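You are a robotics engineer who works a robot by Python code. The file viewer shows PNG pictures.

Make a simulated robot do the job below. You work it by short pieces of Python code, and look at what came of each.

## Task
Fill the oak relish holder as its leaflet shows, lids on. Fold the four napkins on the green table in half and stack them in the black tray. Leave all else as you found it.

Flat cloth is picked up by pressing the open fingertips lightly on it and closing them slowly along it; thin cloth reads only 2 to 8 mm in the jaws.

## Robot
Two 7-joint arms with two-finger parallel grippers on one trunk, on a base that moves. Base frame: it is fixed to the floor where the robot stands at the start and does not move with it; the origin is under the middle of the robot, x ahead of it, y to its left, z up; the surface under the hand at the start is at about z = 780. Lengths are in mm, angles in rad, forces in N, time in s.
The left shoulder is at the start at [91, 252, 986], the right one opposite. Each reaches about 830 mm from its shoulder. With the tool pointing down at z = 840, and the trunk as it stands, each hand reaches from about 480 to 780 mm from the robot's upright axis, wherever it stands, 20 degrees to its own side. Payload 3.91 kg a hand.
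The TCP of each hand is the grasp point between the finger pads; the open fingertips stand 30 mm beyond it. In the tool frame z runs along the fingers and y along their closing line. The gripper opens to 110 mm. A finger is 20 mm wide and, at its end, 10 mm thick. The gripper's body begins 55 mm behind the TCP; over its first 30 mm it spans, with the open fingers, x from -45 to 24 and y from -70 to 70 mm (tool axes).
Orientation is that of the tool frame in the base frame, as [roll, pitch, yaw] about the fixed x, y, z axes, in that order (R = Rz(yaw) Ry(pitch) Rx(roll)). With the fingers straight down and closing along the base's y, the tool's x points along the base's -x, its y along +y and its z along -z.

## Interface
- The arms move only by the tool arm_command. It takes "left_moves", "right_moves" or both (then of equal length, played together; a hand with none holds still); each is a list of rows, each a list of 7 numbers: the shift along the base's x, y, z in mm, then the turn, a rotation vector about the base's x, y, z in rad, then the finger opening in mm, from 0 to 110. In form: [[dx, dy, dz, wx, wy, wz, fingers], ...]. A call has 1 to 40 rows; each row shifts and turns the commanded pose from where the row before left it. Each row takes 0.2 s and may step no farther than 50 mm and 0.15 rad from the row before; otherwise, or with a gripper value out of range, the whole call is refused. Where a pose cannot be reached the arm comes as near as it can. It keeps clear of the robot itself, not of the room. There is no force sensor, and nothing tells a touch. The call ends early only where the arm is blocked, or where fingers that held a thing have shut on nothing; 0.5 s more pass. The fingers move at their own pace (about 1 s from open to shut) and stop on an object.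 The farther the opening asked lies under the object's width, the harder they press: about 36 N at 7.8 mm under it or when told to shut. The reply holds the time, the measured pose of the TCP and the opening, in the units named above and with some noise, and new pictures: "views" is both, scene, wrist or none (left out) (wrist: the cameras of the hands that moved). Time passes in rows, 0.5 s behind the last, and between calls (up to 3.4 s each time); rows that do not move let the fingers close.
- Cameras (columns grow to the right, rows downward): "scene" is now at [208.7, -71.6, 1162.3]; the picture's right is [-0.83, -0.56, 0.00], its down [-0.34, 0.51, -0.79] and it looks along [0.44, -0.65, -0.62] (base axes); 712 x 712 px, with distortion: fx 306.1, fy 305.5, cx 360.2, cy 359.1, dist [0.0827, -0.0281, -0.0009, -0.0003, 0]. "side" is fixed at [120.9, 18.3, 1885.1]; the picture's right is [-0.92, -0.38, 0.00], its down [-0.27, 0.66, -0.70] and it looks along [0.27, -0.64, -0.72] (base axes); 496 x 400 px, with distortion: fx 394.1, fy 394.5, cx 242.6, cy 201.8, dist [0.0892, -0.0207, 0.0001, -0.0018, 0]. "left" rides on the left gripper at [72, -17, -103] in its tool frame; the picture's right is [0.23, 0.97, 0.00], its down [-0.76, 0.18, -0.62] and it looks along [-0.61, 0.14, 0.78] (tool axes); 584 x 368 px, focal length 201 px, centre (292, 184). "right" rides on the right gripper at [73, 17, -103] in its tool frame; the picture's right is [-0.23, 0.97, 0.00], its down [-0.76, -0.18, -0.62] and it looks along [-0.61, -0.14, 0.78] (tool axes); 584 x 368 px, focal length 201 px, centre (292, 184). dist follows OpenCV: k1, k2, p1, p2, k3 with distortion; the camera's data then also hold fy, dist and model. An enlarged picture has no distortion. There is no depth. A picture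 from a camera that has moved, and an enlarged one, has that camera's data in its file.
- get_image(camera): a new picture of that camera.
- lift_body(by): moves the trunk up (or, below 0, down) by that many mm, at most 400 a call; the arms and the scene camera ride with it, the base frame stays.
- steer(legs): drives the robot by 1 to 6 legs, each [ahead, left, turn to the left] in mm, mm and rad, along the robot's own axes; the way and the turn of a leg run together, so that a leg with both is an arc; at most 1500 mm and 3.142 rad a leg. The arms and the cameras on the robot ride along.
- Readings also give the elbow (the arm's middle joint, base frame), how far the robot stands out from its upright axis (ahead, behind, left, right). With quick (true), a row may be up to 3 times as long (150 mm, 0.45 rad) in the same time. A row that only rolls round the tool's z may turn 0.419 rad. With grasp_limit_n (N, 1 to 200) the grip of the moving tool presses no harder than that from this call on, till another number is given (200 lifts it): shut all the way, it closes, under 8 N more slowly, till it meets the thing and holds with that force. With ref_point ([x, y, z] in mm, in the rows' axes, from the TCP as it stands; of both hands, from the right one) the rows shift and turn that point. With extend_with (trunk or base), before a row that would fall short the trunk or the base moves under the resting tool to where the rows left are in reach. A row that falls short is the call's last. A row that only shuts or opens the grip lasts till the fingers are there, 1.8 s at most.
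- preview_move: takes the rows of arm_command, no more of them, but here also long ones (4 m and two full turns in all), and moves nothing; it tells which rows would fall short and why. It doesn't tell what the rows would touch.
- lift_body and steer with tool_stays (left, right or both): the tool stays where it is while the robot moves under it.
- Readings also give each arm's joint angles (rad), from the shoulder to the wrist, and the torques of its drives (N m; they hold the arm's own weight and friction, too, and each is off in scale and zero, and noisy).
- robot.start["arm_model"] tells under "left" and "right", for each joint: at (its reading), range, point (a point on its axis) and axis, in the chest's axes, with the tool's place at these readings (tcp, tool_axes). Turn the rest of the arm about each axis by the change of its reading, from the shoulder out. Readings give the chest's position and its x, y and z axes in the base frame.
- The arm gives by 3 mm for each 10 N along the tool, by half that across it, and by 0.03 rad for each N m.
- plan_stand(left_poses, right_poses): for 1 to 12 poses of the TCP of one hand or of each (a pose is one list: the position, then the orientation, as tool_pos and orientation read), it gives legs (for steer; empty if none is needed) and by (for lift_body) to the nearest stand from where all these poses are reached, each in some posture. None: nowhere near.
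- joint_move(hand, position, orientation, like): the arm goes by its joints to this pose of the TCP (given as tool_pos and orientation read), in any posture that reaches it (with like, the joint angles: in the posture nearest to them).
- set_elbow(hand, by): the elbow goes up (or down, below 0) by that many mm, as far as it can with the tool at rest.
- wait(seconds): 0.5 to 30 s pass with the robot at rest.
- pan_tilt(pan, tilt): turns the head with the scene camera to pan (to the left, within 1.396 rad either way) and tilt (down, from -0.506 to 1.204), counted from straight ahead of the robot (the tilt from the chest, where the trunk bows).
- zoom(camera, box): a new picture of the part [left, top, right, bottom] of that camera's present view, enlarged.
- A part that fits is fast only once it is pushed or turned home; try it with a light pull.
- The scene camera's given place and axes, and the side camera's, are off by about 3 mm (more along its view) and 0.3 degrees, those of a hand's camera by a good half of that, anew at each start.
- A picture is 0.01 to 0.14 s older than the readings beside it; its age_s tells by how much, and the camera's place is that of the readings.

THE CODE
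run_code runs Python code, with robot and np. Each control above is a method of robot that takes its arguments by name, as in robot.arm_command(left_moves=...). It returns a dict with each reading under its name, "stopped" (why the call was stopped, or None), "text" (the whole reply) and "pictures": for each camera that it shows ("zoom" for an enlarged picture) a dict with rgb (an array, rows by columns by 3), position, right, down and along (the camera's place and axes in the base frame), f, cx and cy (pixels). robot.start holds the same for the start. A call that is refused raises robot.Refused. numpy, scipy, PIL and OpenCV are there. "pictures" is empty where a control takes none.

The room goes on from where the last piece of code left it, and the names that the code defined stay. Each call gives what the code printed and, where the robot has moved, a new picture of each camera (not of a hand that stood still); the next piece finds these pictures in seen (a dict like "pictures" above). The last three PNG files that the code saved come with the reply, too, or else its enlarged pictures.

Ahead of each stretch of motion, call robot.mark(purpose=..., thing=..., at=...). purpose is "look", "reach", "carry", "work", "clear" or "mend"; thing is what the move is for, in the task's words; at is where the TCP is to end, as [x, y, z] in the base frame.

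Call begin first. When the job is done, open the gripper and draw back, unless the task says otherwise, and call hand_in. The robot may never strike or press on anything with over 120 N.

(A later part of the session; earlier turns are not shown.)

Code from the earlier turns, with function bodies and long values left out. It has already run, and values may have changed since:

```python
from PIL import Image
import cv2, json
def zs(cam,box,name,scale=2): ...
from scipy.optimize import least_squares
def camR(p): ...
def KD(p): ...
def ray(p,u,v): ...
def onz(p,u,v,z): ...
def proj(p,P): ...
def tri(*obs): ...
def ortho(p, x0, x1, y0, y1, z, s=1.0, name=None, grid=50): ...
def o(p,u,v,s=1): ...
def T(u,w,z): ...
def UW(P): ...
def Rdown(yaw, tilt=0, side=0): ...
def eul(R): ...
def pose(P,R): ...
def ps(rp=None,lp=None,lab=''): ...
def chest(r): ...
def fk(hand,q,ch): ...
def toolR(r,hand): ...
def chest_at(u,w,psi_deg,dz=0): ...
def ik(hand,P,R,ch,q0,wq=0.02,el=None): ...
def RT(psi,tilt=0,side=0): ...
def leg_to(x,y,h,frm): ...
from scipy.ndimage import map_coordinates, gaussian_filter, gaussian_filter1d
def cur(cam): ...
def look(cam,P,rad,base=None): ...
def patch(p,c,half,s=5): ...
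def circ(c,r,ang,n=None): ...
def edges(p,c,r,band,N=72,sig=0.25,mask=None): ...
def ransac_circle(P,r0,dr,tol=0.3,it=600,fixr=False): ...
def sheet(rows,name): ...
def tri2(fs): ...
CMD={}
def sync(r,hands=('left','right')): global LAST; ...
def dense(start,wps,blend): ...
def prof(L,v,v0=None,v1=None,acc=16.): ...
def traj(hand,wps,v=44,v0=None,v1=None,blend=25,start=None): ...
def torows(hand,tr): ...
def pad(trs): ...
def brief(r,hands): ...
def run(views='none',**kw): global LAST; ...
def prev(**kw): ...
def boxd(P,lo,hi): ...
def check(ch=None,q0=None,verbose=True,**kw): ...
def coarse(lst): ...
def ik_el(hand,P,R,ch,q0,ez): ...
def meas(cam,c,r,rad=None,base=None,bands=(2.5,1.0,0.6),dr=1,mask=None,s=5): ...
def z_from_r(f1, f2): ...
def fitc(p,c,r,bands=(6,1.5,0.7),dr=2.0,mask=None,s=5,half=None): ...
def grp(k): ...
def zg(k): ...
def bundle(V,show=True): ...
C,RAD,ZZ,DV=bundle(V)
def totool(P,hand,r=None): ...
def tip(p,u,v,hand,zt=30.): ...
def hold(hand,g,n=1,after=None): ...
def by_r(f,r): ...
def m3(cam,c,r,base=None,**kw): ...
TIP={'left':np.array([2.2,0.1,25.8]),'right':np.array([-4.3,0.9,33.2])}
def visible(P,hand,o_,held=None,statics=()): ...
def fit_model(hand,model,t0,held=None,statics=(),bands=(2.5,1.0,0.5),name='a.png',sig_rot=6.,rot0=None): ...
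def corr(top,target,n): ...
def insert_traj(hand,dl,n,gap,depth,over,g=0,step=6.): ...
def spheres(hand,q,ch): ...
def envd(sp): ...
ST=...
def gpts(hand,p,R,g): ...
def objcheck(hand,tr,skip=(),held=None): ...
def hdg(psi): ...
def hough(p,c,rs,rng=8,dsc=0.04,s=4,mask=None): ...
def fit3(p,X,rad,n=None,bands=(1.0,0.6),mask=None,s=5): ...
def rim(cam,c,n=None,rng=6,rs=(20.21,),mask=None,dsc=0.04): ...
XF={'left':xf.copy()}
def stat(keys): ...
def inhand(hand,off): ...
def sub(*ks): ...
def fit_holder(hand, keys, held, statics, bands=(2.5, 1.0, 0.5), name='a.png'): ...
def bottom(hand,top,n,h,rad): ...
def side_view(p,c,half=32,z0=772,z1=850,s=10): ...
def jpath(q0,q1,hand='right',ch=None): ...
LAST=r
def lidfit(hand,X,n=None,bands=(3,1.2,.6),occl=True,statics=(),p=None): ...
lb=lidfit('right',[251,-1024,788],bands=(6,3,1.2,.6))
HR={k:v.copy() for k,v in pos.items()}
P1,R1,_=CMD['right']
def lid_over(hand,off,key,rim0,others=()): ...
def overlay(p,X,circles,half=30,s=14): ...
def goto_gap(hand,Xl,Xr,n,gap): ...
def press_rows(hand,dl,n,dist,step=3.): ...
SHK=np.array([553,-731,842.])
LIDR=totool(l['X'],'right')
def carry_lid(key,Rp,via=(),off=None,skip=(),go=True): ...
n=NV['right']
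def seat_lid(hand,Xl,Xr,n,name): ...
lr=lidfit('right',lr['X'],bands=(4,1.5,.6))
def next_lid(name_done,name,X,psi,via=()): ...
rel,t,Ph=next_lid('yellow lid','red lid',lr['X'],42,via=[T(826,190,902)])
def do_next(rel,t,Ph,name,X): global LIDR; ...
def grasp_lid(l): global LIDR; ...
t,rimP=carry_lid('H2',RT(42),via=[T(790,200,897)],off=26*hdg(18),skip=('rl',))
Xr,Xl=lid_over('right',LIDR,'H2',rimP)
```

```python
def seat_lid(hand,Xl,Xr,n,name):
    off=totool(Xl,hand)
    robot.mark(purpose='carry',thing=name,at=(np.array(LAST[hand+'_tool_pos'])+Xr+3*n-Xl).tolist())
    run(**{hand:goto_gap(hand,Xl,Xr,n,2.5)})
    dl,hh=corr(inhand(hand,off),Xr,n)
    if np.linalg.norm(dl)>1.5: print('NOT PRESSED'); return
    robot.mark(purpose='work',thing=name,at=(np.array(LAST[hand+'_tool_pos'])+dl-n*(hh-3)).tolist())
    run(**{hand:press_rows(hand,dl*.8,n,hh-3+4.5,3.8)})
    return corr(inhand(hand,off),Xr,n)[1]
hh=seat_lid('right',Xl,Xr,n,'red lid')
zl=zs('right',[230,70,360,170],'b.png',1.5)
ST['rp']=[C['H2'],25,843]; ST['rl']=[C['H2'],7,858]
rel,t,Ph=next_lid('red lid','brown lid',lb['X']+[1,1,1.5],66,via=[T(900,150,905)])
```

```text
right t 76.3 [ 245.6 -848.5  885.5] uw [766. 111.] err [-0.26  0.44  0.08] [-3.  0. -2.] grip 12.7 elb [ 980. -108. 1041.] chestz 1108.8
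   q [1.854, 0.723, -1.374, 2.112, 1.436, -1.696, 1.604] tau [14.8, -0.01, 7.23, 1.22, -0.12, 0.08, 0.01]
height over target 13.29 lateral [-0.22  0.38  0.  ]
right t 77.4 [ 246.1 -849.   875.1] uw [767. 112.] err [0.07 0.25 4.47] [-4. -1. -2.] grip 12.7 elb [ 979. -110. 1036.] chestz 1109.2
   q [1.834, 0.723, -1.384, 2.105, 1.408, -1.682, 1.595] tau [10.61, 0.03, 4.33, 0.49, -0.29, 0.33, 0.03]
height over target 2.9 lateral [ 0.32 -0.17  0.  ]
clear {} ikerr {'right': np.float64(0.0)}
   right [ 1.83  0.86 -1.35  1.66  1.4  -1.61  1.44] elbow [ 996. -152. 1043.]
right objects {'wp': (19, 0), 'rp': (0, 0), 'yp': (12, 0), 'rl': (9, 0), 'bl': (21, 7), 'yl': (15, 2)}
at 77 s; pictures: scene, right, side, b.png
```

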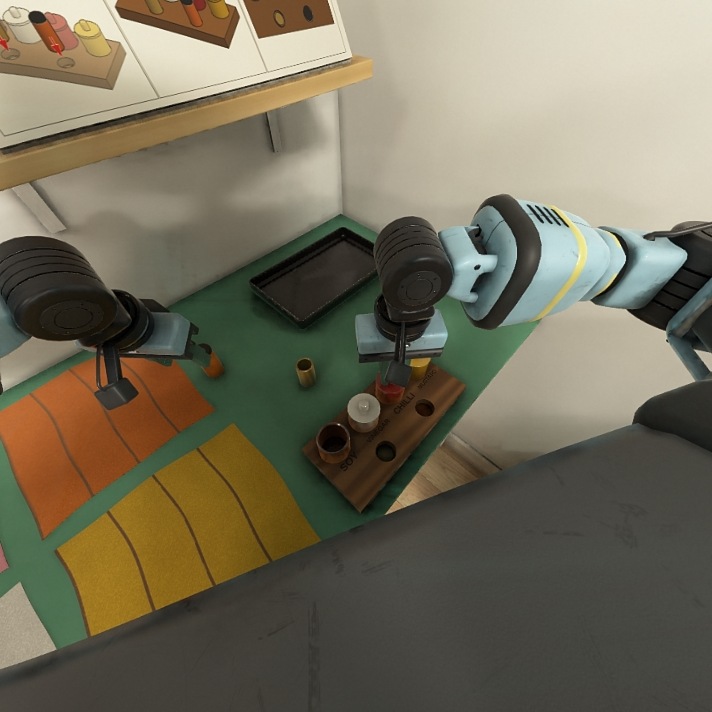

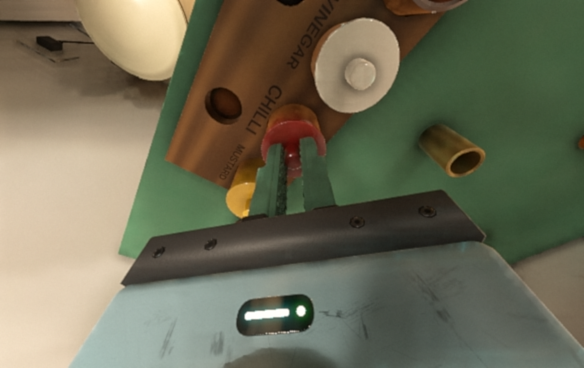

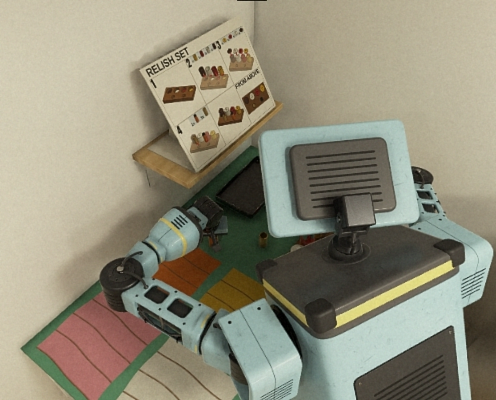

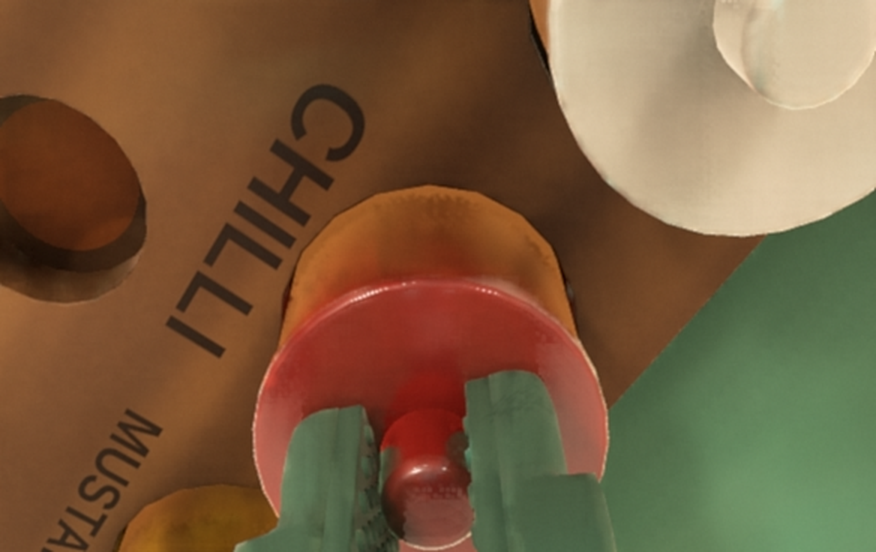

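```python
rel,t,Ph=next_lid('red lid','brown lid',lb['X']+[1,1,1.5],42,via=[T(900,150,905)])
l=do_next(rel,t,Ph,'brown lid',lb['X']+[1,1,1.5])
```

```text
clear {} ikerr {'right': np.float64(0.0)}
   right [ 1.83  0.86 -1.36  1.66  1.41 -1.6   1.02] elbow [ 997. -153. 1045.]
right objects {'wp': (19, 0), 'rp': (0, 0), 'yp': (12, 0), 'rl': (9, 0), 'bl': (21, 7), 'yl': (15, 2)}
right t 78.2 [ 245.5 -848.3  874.2] uw [766. 111.] err [-0.53  0.95  0.1 ] [-5.  1. -2.] grip 31.6 elb [ 979. -110. 1035.] chestz 1109.0
   q [1.833, 0.723, -1.384, 2.11, 1.407, -1.684, 1.6] tau [14.68, 0.94, 7.25, 1.59, -0.03, 0.11, -0.07]
right t 80.2 [  247.  -1024.1   858.2] uw [938. 150.] err [-0.56  0.27 -0.52] [-1.  1.  0.] grip 31.6 elb [ 997. -153. 1042.] chestz 1109.8
   q [1.819, 0.862, -1.344, 1.667, 1.398, -1.607, 1.023] tau [16.95, 1.78, 8.01, 1.45, -0.07, 0.08, 0.04]
[  252.58 -1027.61   787.5 ] 51/57
right t 82.6 [  249.3 -1024.6   823.7] uw [938. 152.] err [-0.04  0.05  1.2 ] [ 1.  1. -4.] grip 12.7 elb [ 993. -151. 1031.] chestz 1109.6
   q [1.782, 0.846, -1.388, 1.634, 1.367, -1.532, 1.012] tau [14.8, 1.77, 6.61, 1.26, -0.03, 0.23, -0.05]
[  252.44 -1026.96   793.25] 29/36 [-3.8   1.19 30.44]
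at 83 s; pictures: scene, right, side, a.png
```

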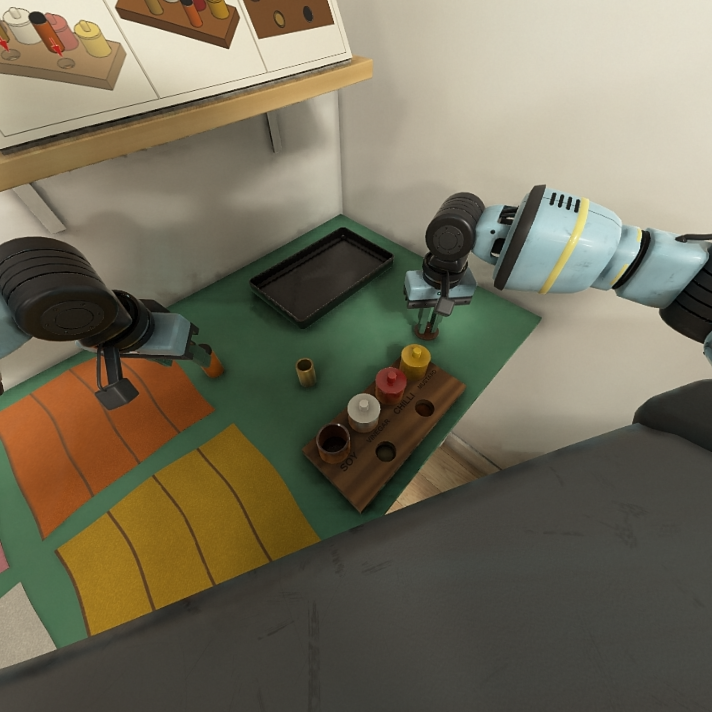

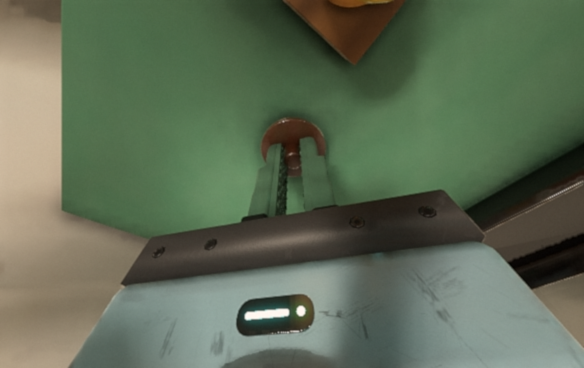

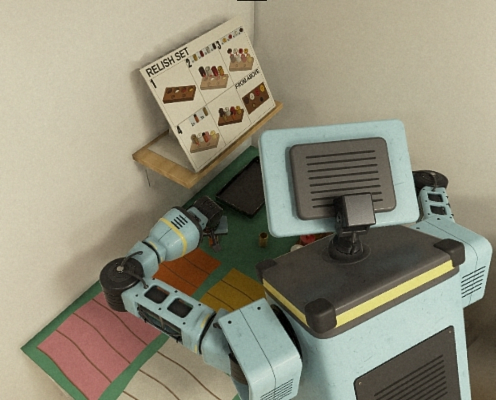

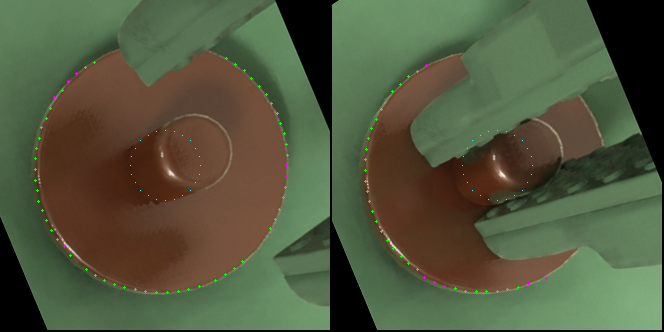

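```python
p=dict(l['p']); I=p['rgb'].astype(float); chm=np.clip((I[...,0]-I[...,1])/(I.sum(2)+30)*900+128,40,150)
p2=dict(p); p2['rgb']=np.repeat(chm[...,None],3,2).astype(np.uint8)
l2=lidfit('right',inhand('right',np.array([-4.7,.85,33.6])),bands=(1.5,.6),p=p2); print(totool(l2['X'],'right'),l2['n'])
X0=l2['X']; o_=np.array(p['position']); zt=inhand('right',np.array([-4.7,.85,33.5]))[2]
LC=[(7,0,(0,255,255)),(25.05,-4.3,(0,255,0)),(24.85,-.45,(255,0,255))]
sheet([[overlay(p,X0,LC,30,11),overlay(p,inhand('right',np.array([-4.7,.85,33.5])),LC,30,11)]],'a.png')
```

```text
[-3.49  1.01 33.72] 36/36
at 83 s; pictures: a.png
```

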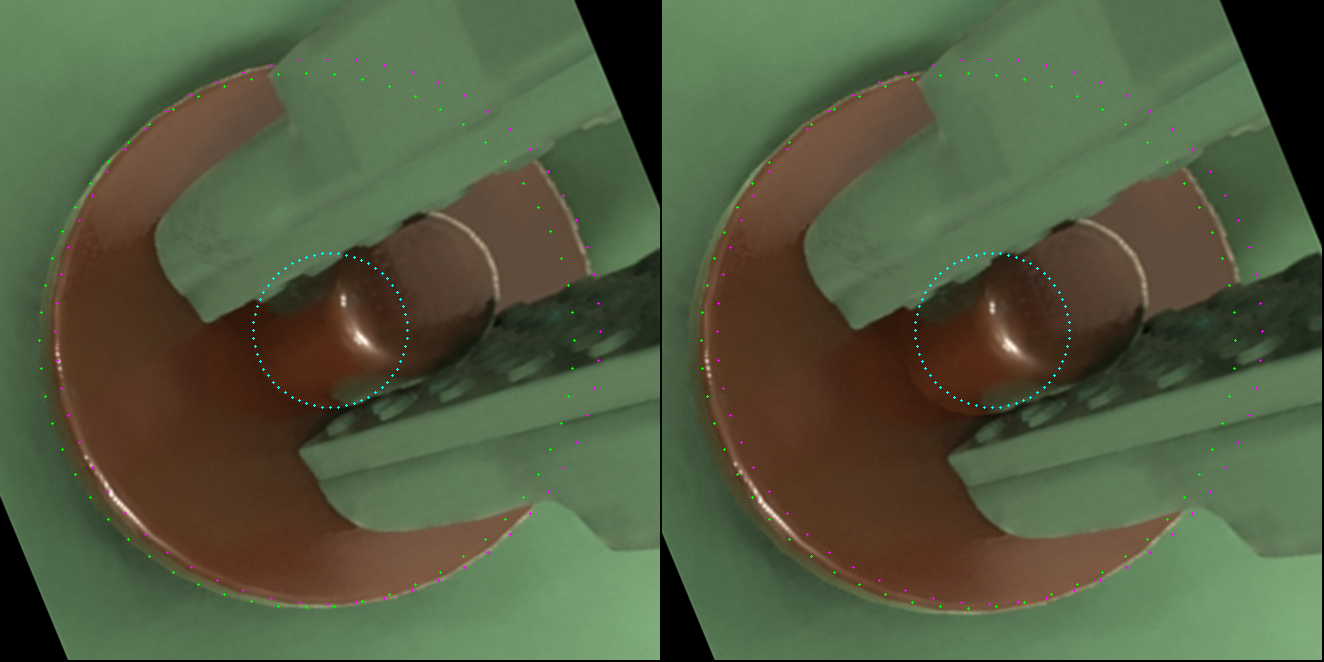

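```python
LIDR=totool(l2['X'],'right')
HR['H0']=HR['H0']+[0,2,0]
t,rimP=carry_lid('H0',RT(42),via=[T(880,185,900),T(720,178,902)],off=28*hdg(25),skip=('bl',))
robot.mark(purpose='carry',thing='brown lid',at=(rimP+[0,0,3]-RT(42)@LIDR).tolist())
r=run(right=t)
Xr,Xl_=lid_over('right',LIDR,'H0',rimP); Xl=inhand('right',LIDR); corr(Xl,Xr,n)
sheet([[overlay(look('right',Xl,36),Xl,LC,30,11)]],'a.png')
```

```text
clear {} ikerr {'right': np.float64(0.0)}
   right [ 1.88  0.37 -1.4   2.04  1.44 -1.74  1.88] elbow [ 912.  -14. 1038.]
right objects {'bp': (12, 10), 'wp': (10, 9), 'wl': (20, 9)}
right t 85.2 [ 297.4 -738.4  895.2] uw [648. 138.] err [-0.52  0.78 -0.69] [-0.  0. -4.] grip 12.7 elb [ 912.  -13. 1036.] chestz 1108.3
   q [1.88, 0.37, -1.396, 2.042, 1.436, -1.745, 1.885] tau [15.73, -0.96, 7.82, 1.21, 0.08, 0.1, -0.08]
rim [ 278.05 -723.58  837.99] 51/51 lid [ 300.03 -740.95  860.01] 34/37 [-3.61  0.66 35.19] was [-3.49  1.01 33.72]
height over target 23.49 lateral [ 22.19 -17.07   0.  ]
at 85 s; pictures: scene, right, side, b.png, a.png
```

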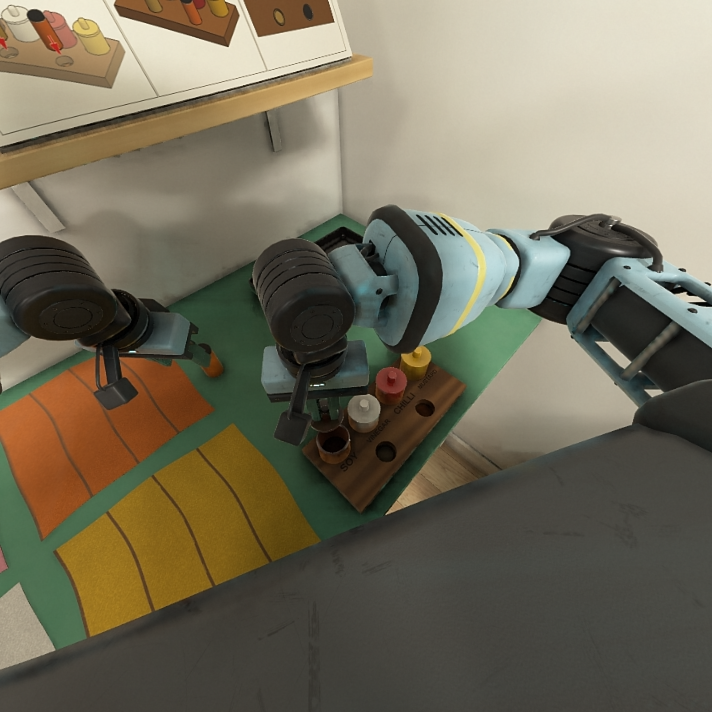

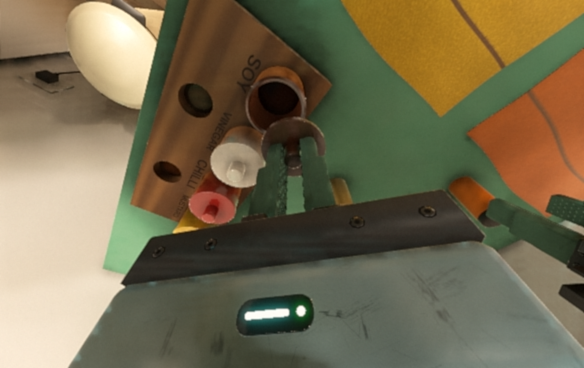

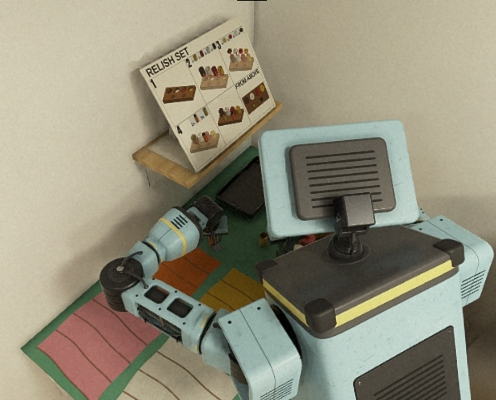

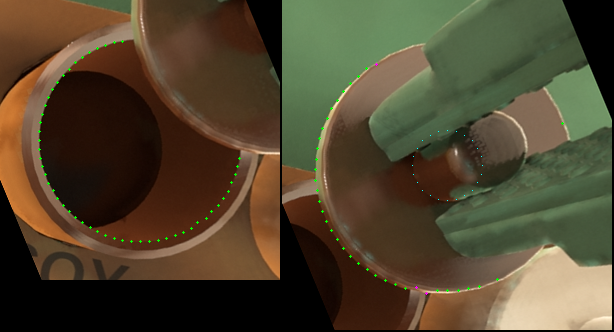

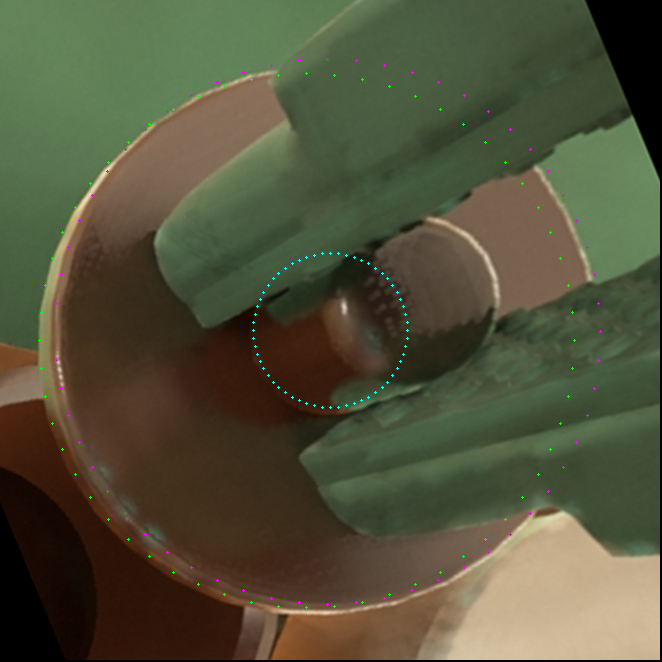

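```python
hh=seat_lid('right',Xl+[-.45,0,0],Xr,n,'brown lid')
zl=zs('right',[230,70,360,170],'b.png',1.5)
ST['bp']=[C['H0'],25,843]; ST['bl']=[C['H0'],7,858]
b=cur('left'); ps_=look('left',SHK-[0,0,30],50,b); Image.fromarray(ps_['rgb']).resize((1168,736),Image.LANCZOS).save('a.png')
```

```text
right t 86.2 [ 275.8 -720.6  884.3] uw [635. 114.] err [ 0.14  0.73 -0.61] [-0.  0. -4.] grip 12.7 elb [ 912.  -16. 1026.] chestz 1108.3
   q [1.85, 0.372, -1.414, 2.129, 1.412, -1.745, 1.967] tau [15.04, -1.2, 7.11, 1.25, -0.04, 0.18, -0.01]
height over target 12.59 lateral [0.14 0.73 0.  ]
right t 87.1 [ 275.8 -721.6  874.1] uw [636. 114.] err [0.25 0.31 3.27] [-3. -3. -4.] grip 12.7 elb [ 912.  -18. 1024.] chestz 1109.4
   q [1.841, 0.377, -1.445, 2.124, 1.386, -1.719, 1.962] tau [11.97, -0.48, 4.44, 0.98, -0.21, 0.41, -0.02]
height over target 2.4 lateral [ 0.24 -0.36  0.  ]
at 87 s; pictures: scene, right, side, b.png, a.png
```

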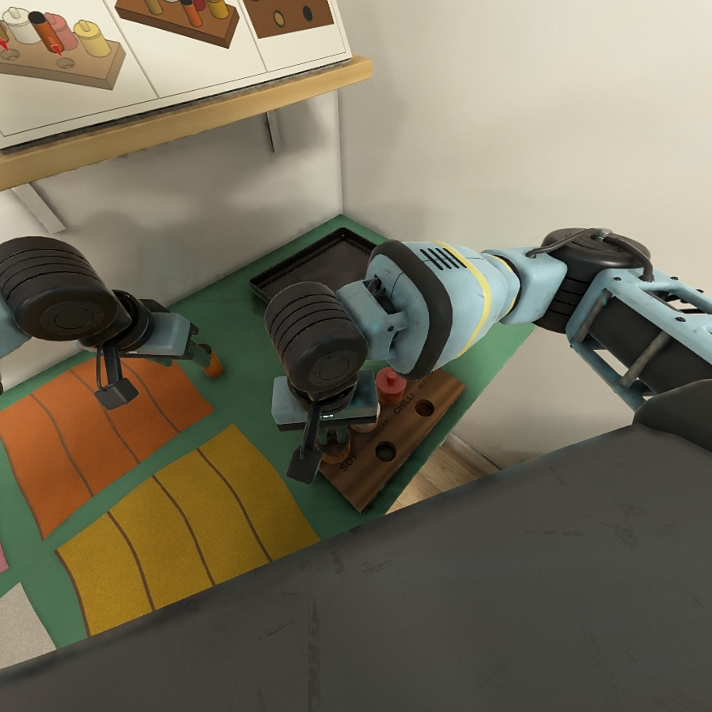

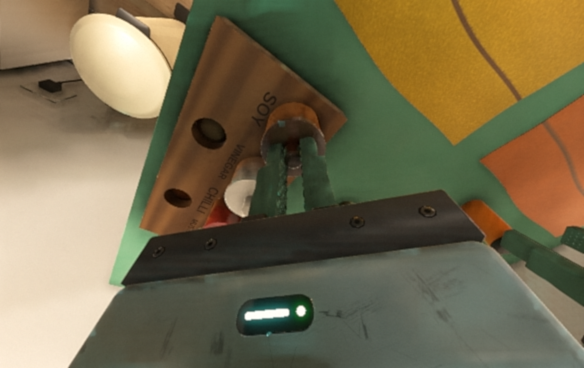

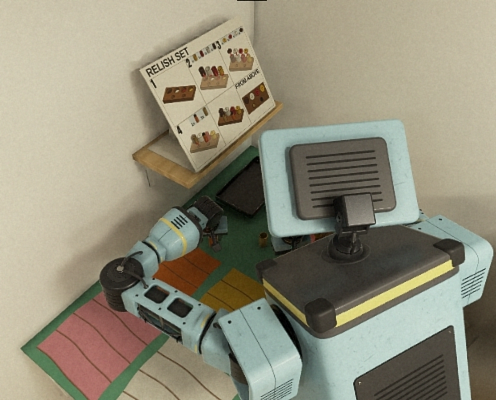

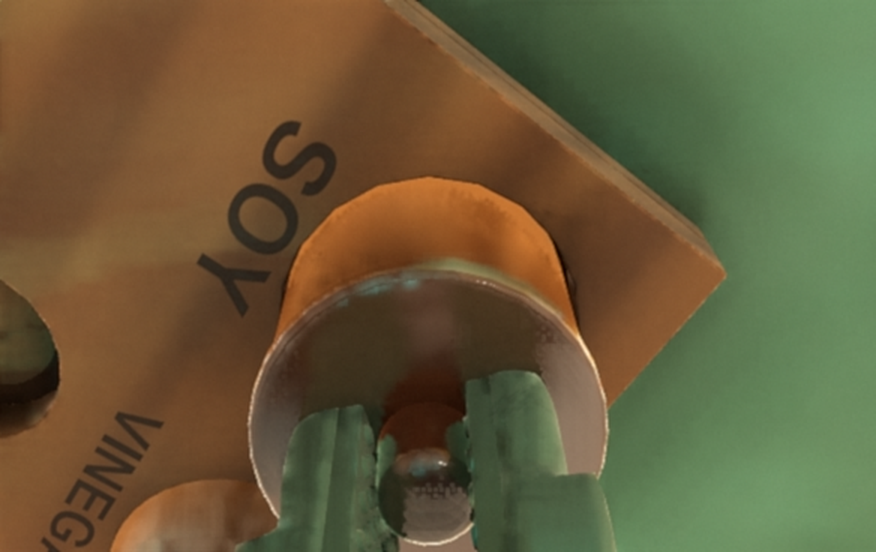

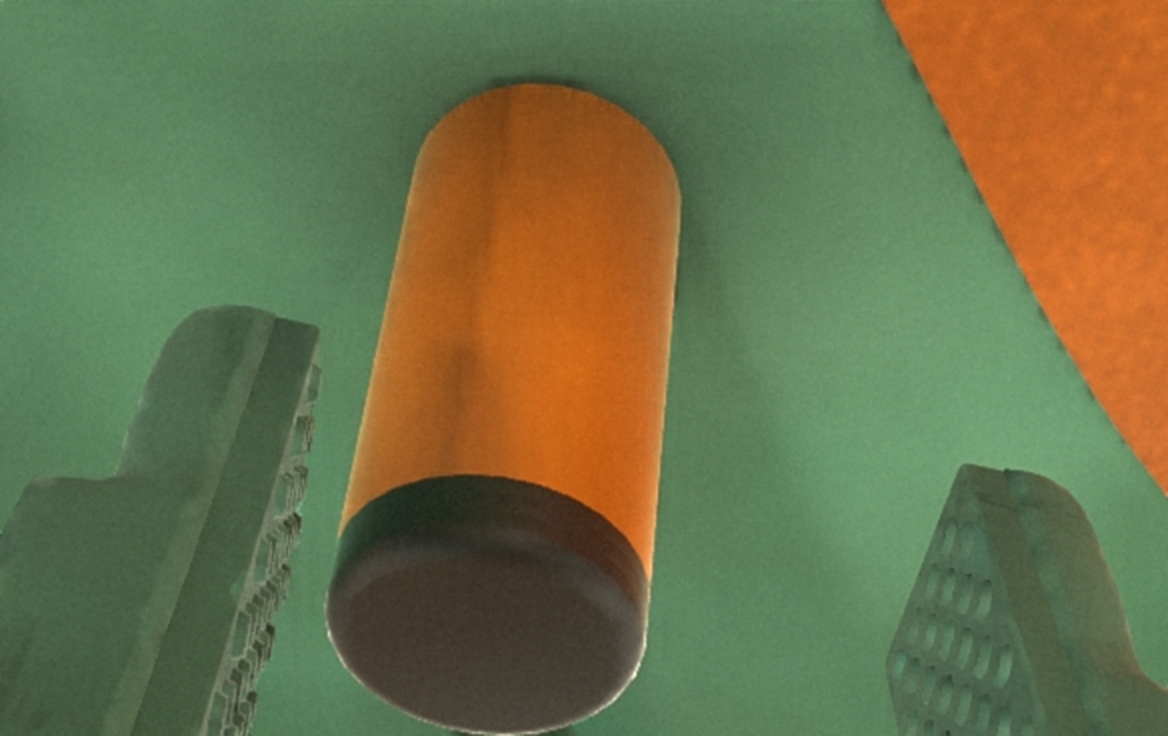

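```python
def shakerfit(hand,Xcap,rad=14.85,n=None,free_axis=False):
    # Xcap: centre of the circle where the black cap meets the orange body
    n=np.array([0,0,1.]) if n is None else np.array(n); p=look(hand,Xcap-[0,0,22],48); o_=np.array(p['position']); I=p['rgb'].astype(float)
    s=np.clip((I[...,0]-I[...,1])/(I[...,0]+I[...,1]+25),-.1,.28)
    def sil(X,n):
        v=o_-X; vh=v-(v@n)*n; d=np.linalg.norm(vh); e1=vh/d; e2=np.cross(n,e1); a=np.arccos(rad/d); P=[];N=[];K=[]
        for sg in(-1,1):
            e=np.cos(a)*e1+sg*np.sin(a)*e2
            for z in np.linspace(-50,-3,24): P.append(X+rad*e+z*n); N.append(e); K.append(0)
        for b in np.linspace(-1.15,1.15,25): e=np.cos(b)*e1+np.sin(b)*e2; P.append(X+rad*e); N.append(n); K.append(1)
        return np.array(P),np.array(N),np.array(K)
    X=np.array(Xcap,float); img=np.sqrt(I+10)
    for bnd in (5,2,.8):
        P,N,K=sil(X,n); rr=np.arange(-bnd,bnd+1e-6,.05); uv=proj(p,(P[:,None]+N[:,None]*rr[None,:,None]).reshape(-1,3))
        pr=np.stack([map_coordinates(img[...,c],[uv[:,1],uv[:,0]],order=1,mode='nearest') for c in range(3)],-1).reshape(len(P),len(rr),3)
        gd=gaussian_filter1d(pr,4,axis=1,order=1,mode='nearest'); g=np.where((K==1)[:,None],-gd[...,0],np.linalg.norm(gd,axis=2)); i=g.argmax(1)
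        Q=P+N*rr[i][:,None]; ok=(i>1)&(i<len(rr)-2)&visible(P+(N*1.0)*(K==0)[:,None],hand,o_); D=Q[ok]-o_; D/=np.linalg.norm(D,axis=1)[:,None]; Kk=K[ok]
        def res(x):
            X=x[:3]; nn=n+(np.r_[x[3:5],0] if free_axis else 0); nn=nn/np.linalg.norm(nn)
            c=np.cross(D,nn); e0=abs(c@(X-o_))/np.linalg.norm(c,axis=1)-rad
            e1=np.linalg.norm(o_+D*(((X-o_)@nn)/(D@nn))[:,None]-X,axis=1)-rad
            return np.where(Kk==0,e0,e1)
        x=np.r_[X,0,0] if free_axis else X
        for fs in (bnd/3,.12): x=least_squares(res,x,loss='cauchy',f_scale=fs).x
        X=x[:3]
    e=res(x); im=p['rgb'].copy()
    for q,ee in zip(proj(p,Q[ok]),e): cv2.circle(im,(int(round(q[0])),int(round(q[1]))),1,(0,255,255) if abs(ee)<.25 else (255,0,255),-1)
    return dict(X=X,n=f'{int((abs(e)<.25).sum())}/{len(e)}',im=im,x=x)
sk=shakerfit('left',[553,-731,835.]); print(sk['X'],sk['n']); Image.fromarray(sk['im']).resize((1168,736)).save('a.png')
TUBE=np.array([390,-809,833.])
P1,R1,_=CMD['right']; Pm=np.array(LAST['right_tool_pos']); rel=[(np.r_[P1[:2],Pm[2]-1],R1,32)]
for psi in (20,42,60):
    Rv=RT(psi); Pg=TUBE-[0,0,18]-Rv@TIP['right']; Ph=Pg+[0,0,42]
    t=traj('right',[(rel[0][0]+[0,0,32],R1,32),(Ph+[0,0,8],Rv,48),(Ph,Rv,48)],start=rel[0],v0=12,blend=18)
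    check(right=t+[(Pg,Rv,48)],verbose=False)
```

```text
Traceback (most recent call last):
  File "code71", line 30, in <module>
    sk=shakerfit('left',[553,-731,835.]); print(sk['X'],sk['n']); Image.fromarray(sk['im']).resize((1168,736)).save('a.png')
  File "code71", line 4, in shakerfit
    n=np.array([0,0,1.]) if n is None else np.array(n); p=look(hand,Xcap-[0,0,22],48); o_=np.array(p['position']); I=p['rgb'].astype(float)
                                                                    ~~~~^~~~~~~~~
TypeError: unsupported operand type(s) for -: 'list' and 'list'
at 87 s; pictures: none, as the robot has not moved
```

```python
sk=shakerfit('left',np.array([553,-731,835.])); print(sk['X'],sk['n']); Image.fromarray(sk['im']).resize((1168,736)).save('a.png')
TUBE=np.array([390,-809,833.])
P1,R1,_=CMD['right']; Pm=np.array(LAST['right_tool_pos']); rel=[(np.r_[P1[:2],Pm[2]-1],R1,32)]
for psi in (20,42,60):
    Rv=RT(psi); Pg=TUBE-[0,0,18]-Rv@TIP['right']; Ph=Pg+[0,0,42]
    t=traj('right',[(rel[0][0]+[0,0,32],R1,32),(Ph+[0,0,8],Rv,48),(Ph,Rv,48)],start=rel[0],v0=12,blend=18)
    check(right=t+[(Pg,Rv,48)],verbose=False)
```

```text
[ 539.23 -711.56  855.56] 27/67
clear {'arms': (24, 'body', 'body', 7)} ikerr {'right': np.float64(0.0)}
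clear {'arms': (27, 'body', 'body', 7)} ikerr {'right': np.float64(0.0)}
clear {'arms': (35, 'body', 'body', 7)} ikerr {'right': np.float64(0.0)}
at 87 s; pictures: a.png
```

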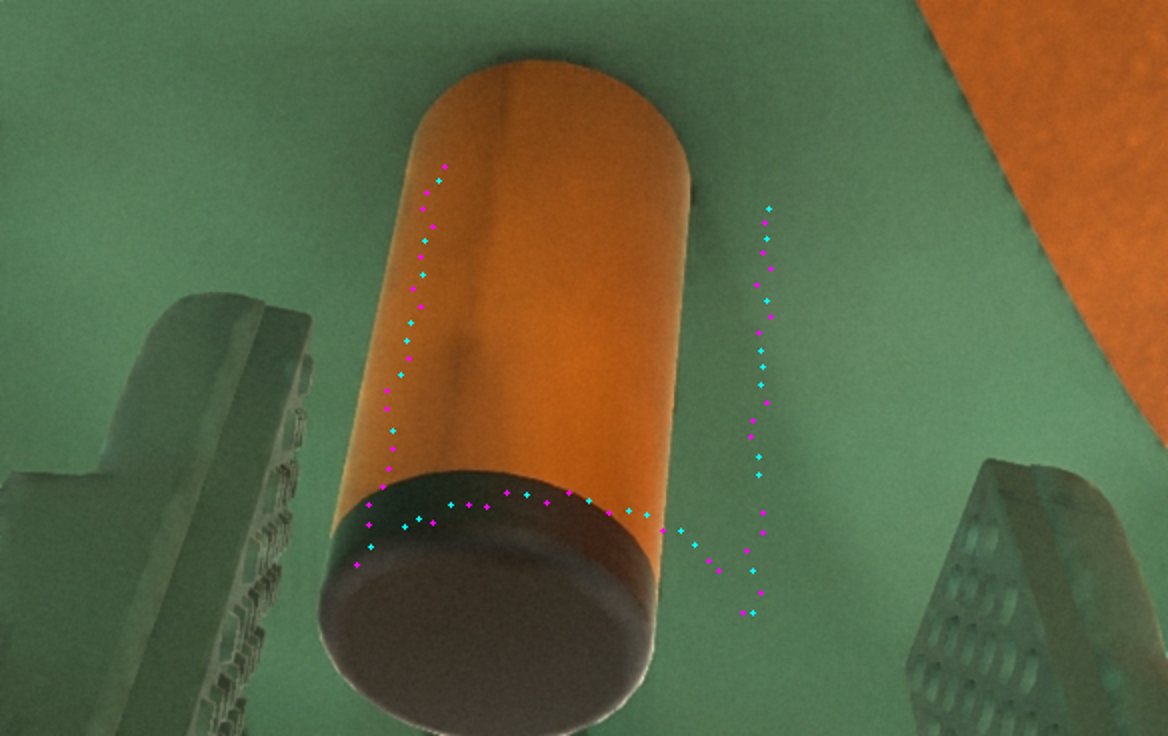

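```python
b=cur('left'); pz=look('left',np.array([553,-731,835.])-[0,0,22],48)
X0=onz(pz,(494+.5)/2-.5,(556+.5)/2-.5,834); print(X0)
sk=shakerfit('left',X0); print(sk['X'],sk['n']); Image.fromarray(sk['im']).resize((1168,736)).save('a.png')
```

```text
[ 543.71 -728.91  834.  ]
[ 544.69 -730.11  836.53] 72/73
at 87 s; pictures: a.png
```

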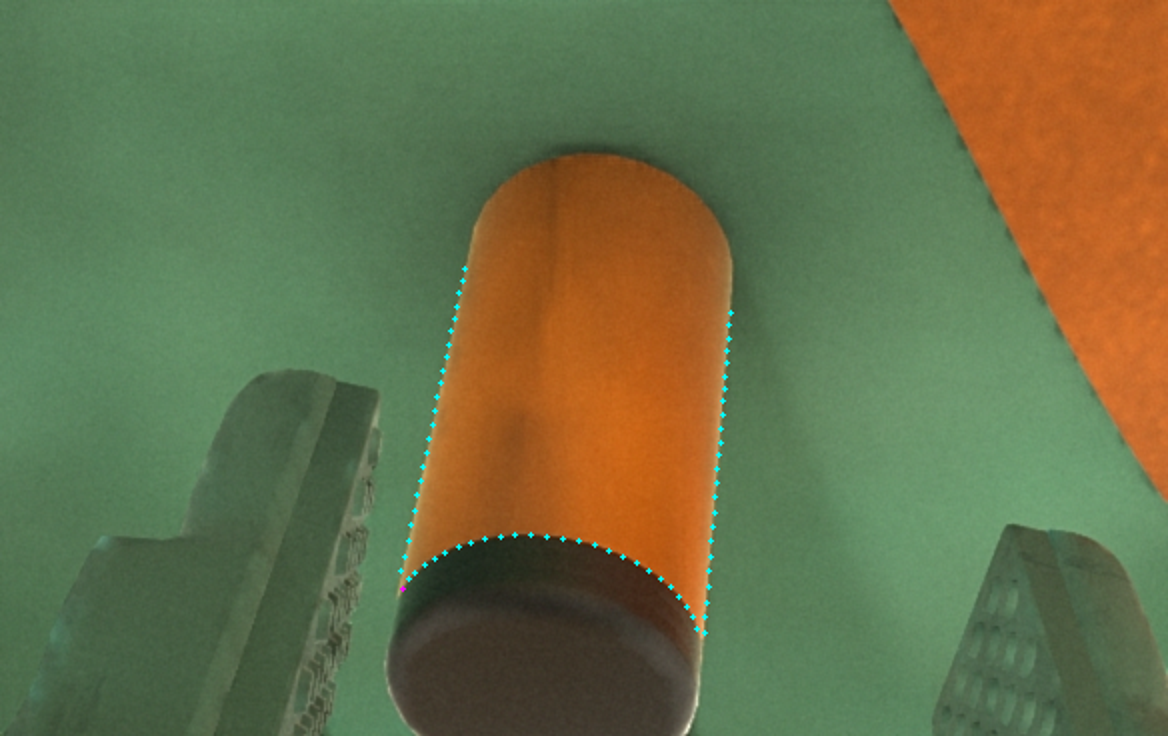

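```python
Rs=CMD['left'][1]; Pl=sk['X']+[0,0,8.5-20]+2*hdg(50)-Rs@TIP['left']
tl=traj('left',[(Pl+[0,0,14]-6*hdg(50),Rs,49),(Pl,Rs,49)],v=16,v1=6,blend=8); tl+=hold('left',0,1,tl)
Rv=RT(64); Pg=TUBE-[0,0,18]-Rv@TIP['right']; Ph=Pg+[0,0,42]
t=traj('right',[(rel[0][0]+[0,0,32],R1,32),(Ph+[0,0,8],Rv,48),(Ph,Rv,48)],start=rel[0],v0=12,blend=18)
q=check(left=tl,right=t); objcheck('right',t); check(q0=q,right=[(Pg,Rv,48)]); print(len(tl),len(t)); prev(left=tl,right=t+[(Pg,Rv,48)])
```

```text
clear {('left', 'shelf'): (33, 'fore', 1), ('left', 'leaf'): (59, 'wrist', 0), 'arms': (23, 'body', 'body', 6)} ikerr {'left': np.float64(0.0), 'right': np.float64(0.0)}
   left [ 2.    0.59 -1.66  1.71  1.25 -1.22  0.81] elbow [ 234.  325. 1072.]
   right [ 1.91  0.28 -1.39  1.6   1.4  -1.7   1.91] elbow [ 892.    7. 1045.]
right objects {'bp': (0, 0), 'wp': (12, 0), 'bl': (7, 1)}
clear {'arms': (19, 'body', 'body', 0)} ikerr {'right': np.float64(0.0)}
   right [ 1.85  0.29 -1.44  1.59  1.34 -1.64  1.9 ] elbow [ 890.    3. 1025.]
5 7
preview 8 rows: every row is in reach
at 87 s; pictures: scene, side
```

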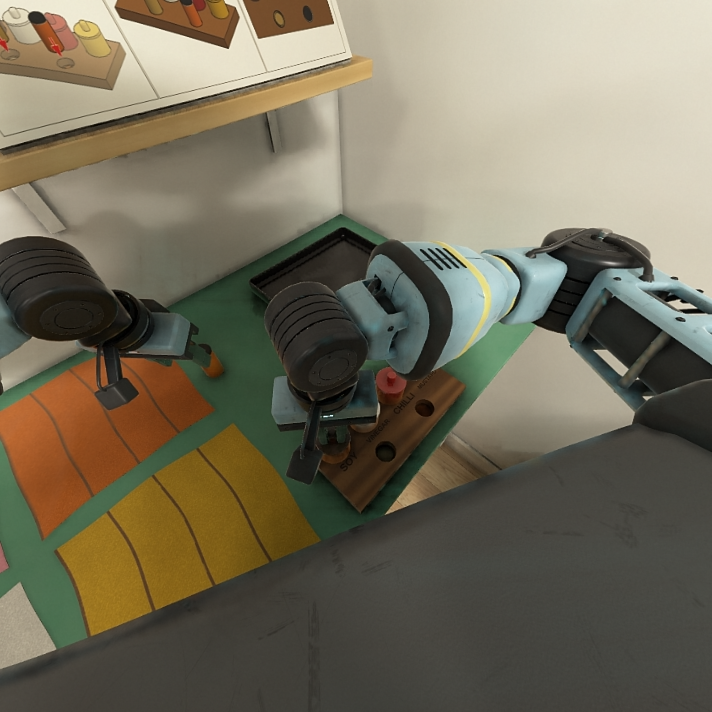

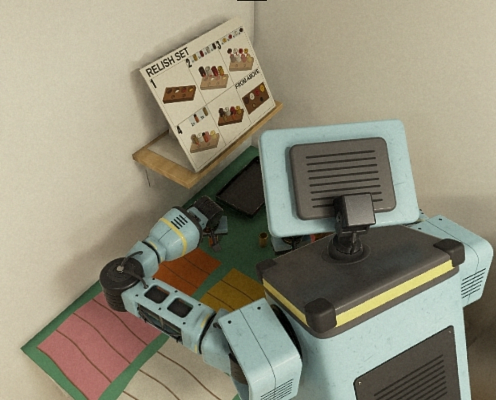

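```python
robot.mark(purpose='clear',thing='brown lid',at=(rel[0][0]+[0,0,30]).tolist())
run(right=rel)
robot.mark(purpose='reach',thing='bamboo tube',at=Pg.tolist())
run(right=t)
ft=rim('right',TUBE,rs=(11.73,14.7),dsc=.02,rng=6); print(ft['X'],ft['n'])
sheet([[overlay(ft['p'],ft['X'],[(11.73,0,(0,255,0)),(14.8,0,(255,0,255))],22,12)]],'a.png')
```

```text
right t 87.9 [ 275.8 -721.4  874. ] uw [636. 114.] err [0.25 0.51 0.9 ] [-0.  0. -4.] grip 31.6 elb [ 912.  -18. 1024.] chestz 1109.2
   q [1.841, 0.377, -1.445, 2.126, 1.389, -1.719, 1.962] tau [14.44, -1.73, 6.59, 1.16, -0.12, 0.08, -0.06]
right t 89.8 [ 388.1 -804.8  889.8] uw [694. 241.] err [-0.    0.24 -0.4 ] [1. 4. 2.] grip 48.7 elb [ 891.    8. 1044.] chestz 1109.6
   q [1.902, 0.283, -1.386, 1.602, 1.396, -1.709, 1.913] tau [19.22, -0.58, 7.57, 1.97, -0.1, 0.14, 0.05]
[ 391.32 -809.23  832.78] 72/72
at 90 s; pictures: scene, right, side, a.png
```

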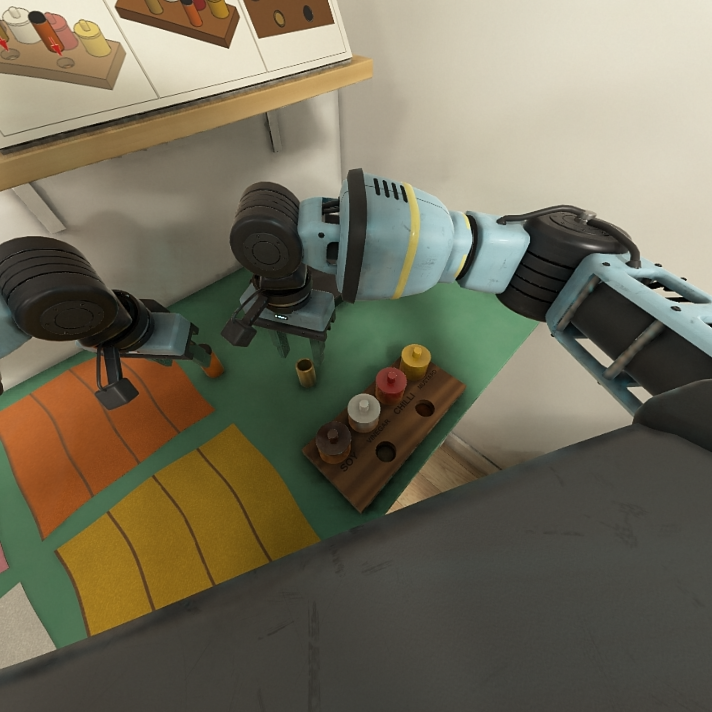

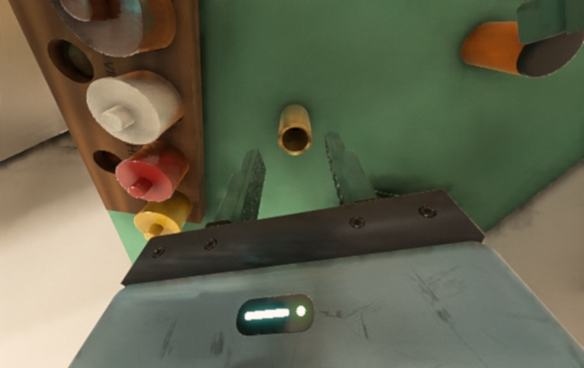

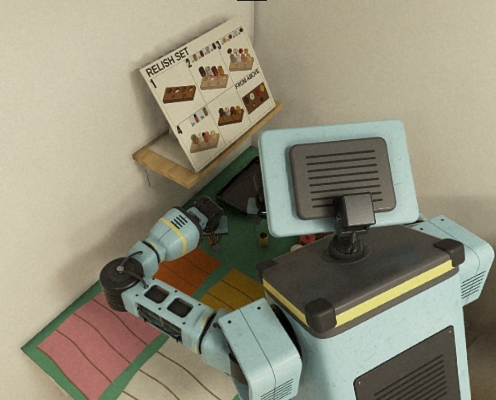

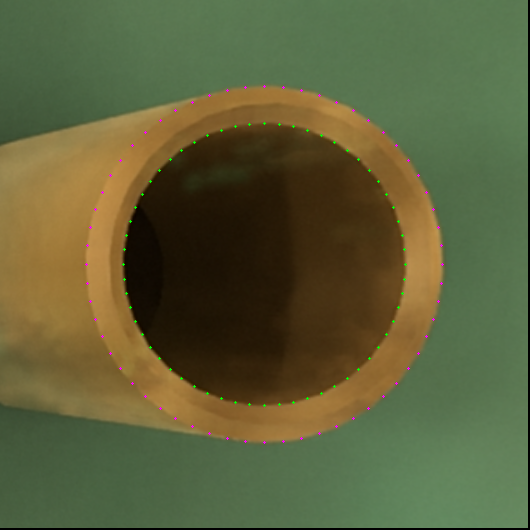

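```python
Rv=CMD['right'][1]; Pg=ft['X']-[0,0,18]-Rv@TIP['right']
t=traj('right',[(Pg+[0,0,22],Rv,48),(Pg,Rv,48)],v=20,v1=6,blend=5); r=run(right=t+hold('right',0,1,t),grasp_limit_n=22)
f=rim('right',ft['X'],rs=(11.73,14.7),dsc=.015,rng=2); RIMT=totool(f['X'],'right'); print(f['X'],f['n'],RIMT)
HT=55.3
h0=np.array([207.3,-758.6,802.5])
tgt=h0+[0,0,HT+17]-Rv@RIMT; P1=CMD['right'][0]
tr=traj('right',[(P1+[0,0,70],Rv,0),(T(690,175,952),Rv,0),(np.r_[tgt[:2],950],Rv,0),(tgt,Rv,0)],v=42,v0=10,blend=16)
tl=hold('left',49,4)+traj('left',[(Pl+[0,0,14]-6*hdg(50),Rs,49),(Pl,Rs,49)],v=16,v1=6,blend=8)
d=pad(dict(left=tl,right=tr)); tl=d['left']+hold('left',0,1,tl); tr=d['right']+hold('right',0,1,tr)
check(left=tl,right=tr); objcheck('right',tr,skip=('tube',),held=(RIMT,15,HT,30))
```

```text
right t 92.2 [ 389.4 -805.2  847.4] uw [694. 242.] err [-0.02  0.07 -0.58] [1. 4. 0.] grip 28.8 elb [ 888.    4. 1021.] chestz 1109.6
   q [1.836, 0.281, -1.422, 1.58, 1.328, -1.649, 1.894] tau [18.74, -1.25, 7.87, 1.84, 0.04, 0.05, -0.01]
[ 391.74 -809.17  832.54] 69/72 [-4.44  1.38 14.85]
clear {('left', 'shelf'): (32, 'fore', 5), ('left', 'leaf'): (59, 'wrist', 0), 'arms': (37, 'body', 'body', 1)} ikerr {'left': np.float64(0.0), 'right': np.float64(0.0)}
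   left [ 2.    0.59 -1.66  1.72  1.25 -1.22  0.81] elbow [ 234.  326. 1072.]
   right [ 1.89  0.61 -1.45  2.37  1.46 -1.69  2.36] elbow [ 963.  -75. 1046.]
right objects {'wp': (17, 11), 'wl': (23, 7), 'holder': (16, 10)}
at 92 s; pictures: scene, right, side, 419_zoom.png
```

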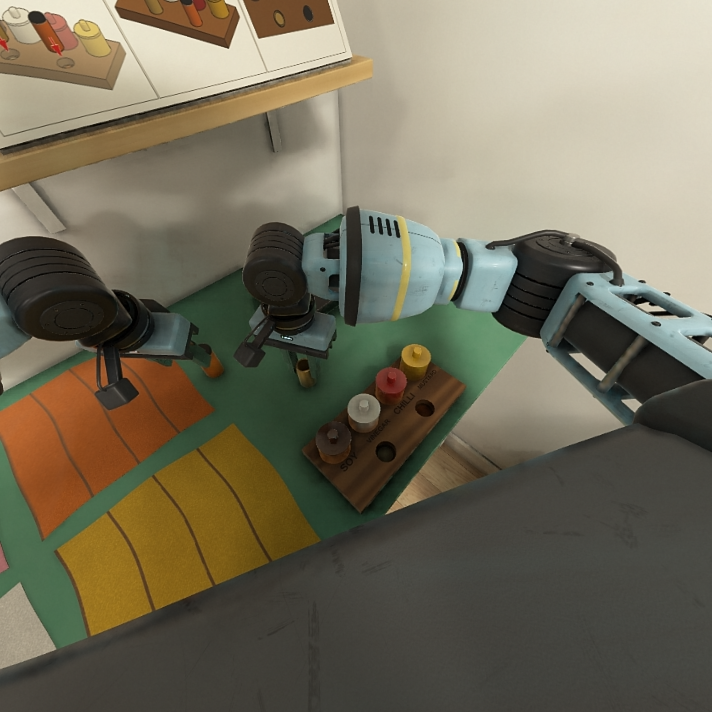

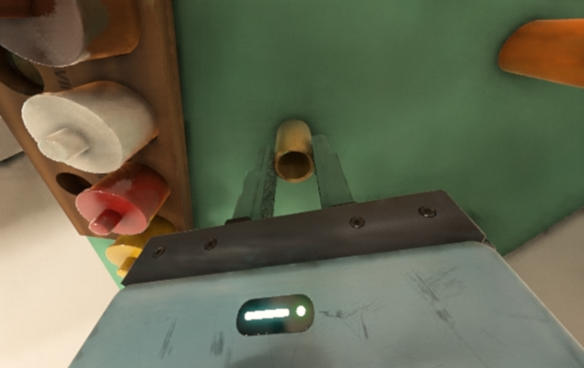

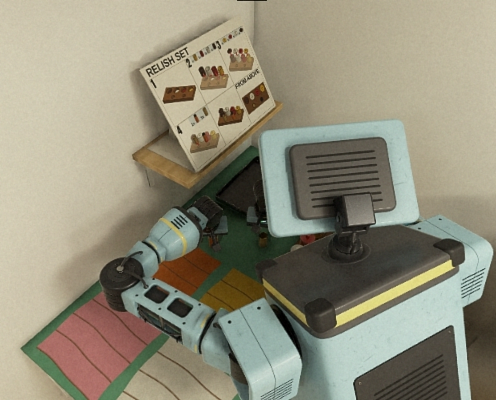

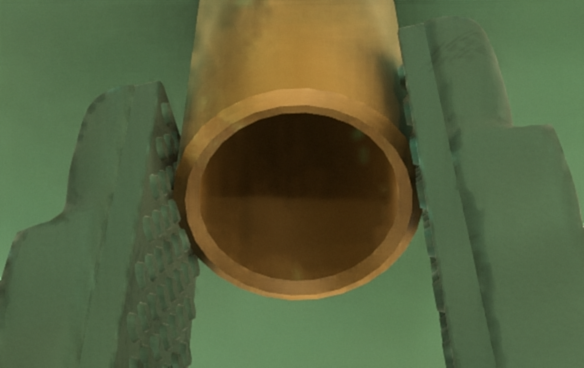

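```python
tgt=h0+[0,0,HT+45]-Rv@RIMT
tr=traj('right',[(P1+[0,0,70],Rv,0),(T(690,175,952),Rv,0),(np.r_[tgt[:2],950],Rv,0),(tgt,Rv,0)],v=42,v0=10,blend=16)
tl=hold('left',49,4)+traj('left',[(Pl+[0,0,14]-6*hdg(50),Rs,49),(Pl,Rs,49)],v=16,v1=6,blend=8)
d=pad(dict(left=tl,right=tr)); tl=d['left']+hold('left',0,1,tl); tr=d['right']+hold('right',0,1,tr)
objcheck('right',tr,skip=('tube',),held=(RIMT,15,HT,30))
robot.mark(purpose='carry',thing='bamboo tube',at=(tgt-[0,0,61]).tolist())
r=run(left=tl,right=tr,grasp_limit_n=22)
f=rim('right',inhand('right',RIMT),rs=(11.73,),rng=0); print(f['X'],f['n'],totool(f['X'],'right'))
PS=[(k,25.2,40) for k in('H0','H1','H2','H3')]
XF['right'][3:]=[-1,0,-8]
pos,n=fit_holder('right',('h0','h1'),[(f['X'],14.9,HT)],stat(PS),bands=(3,1.2,.5))
dl,hh=corr(f['X'],pos['h0'],n); print(pos['h0'])
sk=shakerfit('left',sk['X']); print(sk['X'],sk['n']); SHL=totool(sk['X'],'left'); print(SHL); Image.fromarray(sk['im']).resize((876,552)).save('b.png')
```

```text
right objects {'wp': (19, 9), 'wl': (23, 6)}
left t 95.8 [ 543.2 -726.2  850.7] uw [584. 376.] err [0.41 0.52 0.45] [ 3. -2. -2.] grip 29.1 elb [ 234.  326. 1071.] chestz 1109.9
   q [2.002, 0.592, -1.655, 1.716, 1.251, -1.229, 0.803] tau [25.81, 2.24, 8.01, 1.14, 0.04, 0.19, -0.04]
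right t 95.8 [ 205.  -754.3  917.2] uw [683.  51.] err [ 0.1   0.31 -0.45] [-2.  1.  0.] grip 28.8 elb [ 962.  -70. 1065.] chestz 1109.9
   q [1.955, 0.606, -1.408, 2.368, 1.553, -1.712, 2.375] tau [13.97, -0.37, 6.44, 0.48, 0.03, 0.09, -0.01]
[ 207.01 -758.21  902.25] 61/72 [-4.25  1.04 14.96]
fit t [ 2.85 -3.3  -0.22] rot mrad [-1.83 -0.01 -8.  ] {'h0': '42/46'}
height over target 99.97 lateral [ 0.51  0.18 -0.  ]
[ 206.51 -758.58  802.29]
[ 544.98 -730.06  836.95] 40/46
[ 0.19 -0.27 14.39]
at 96 s; pictures: scene, right, left, side, a.png, b.png
```

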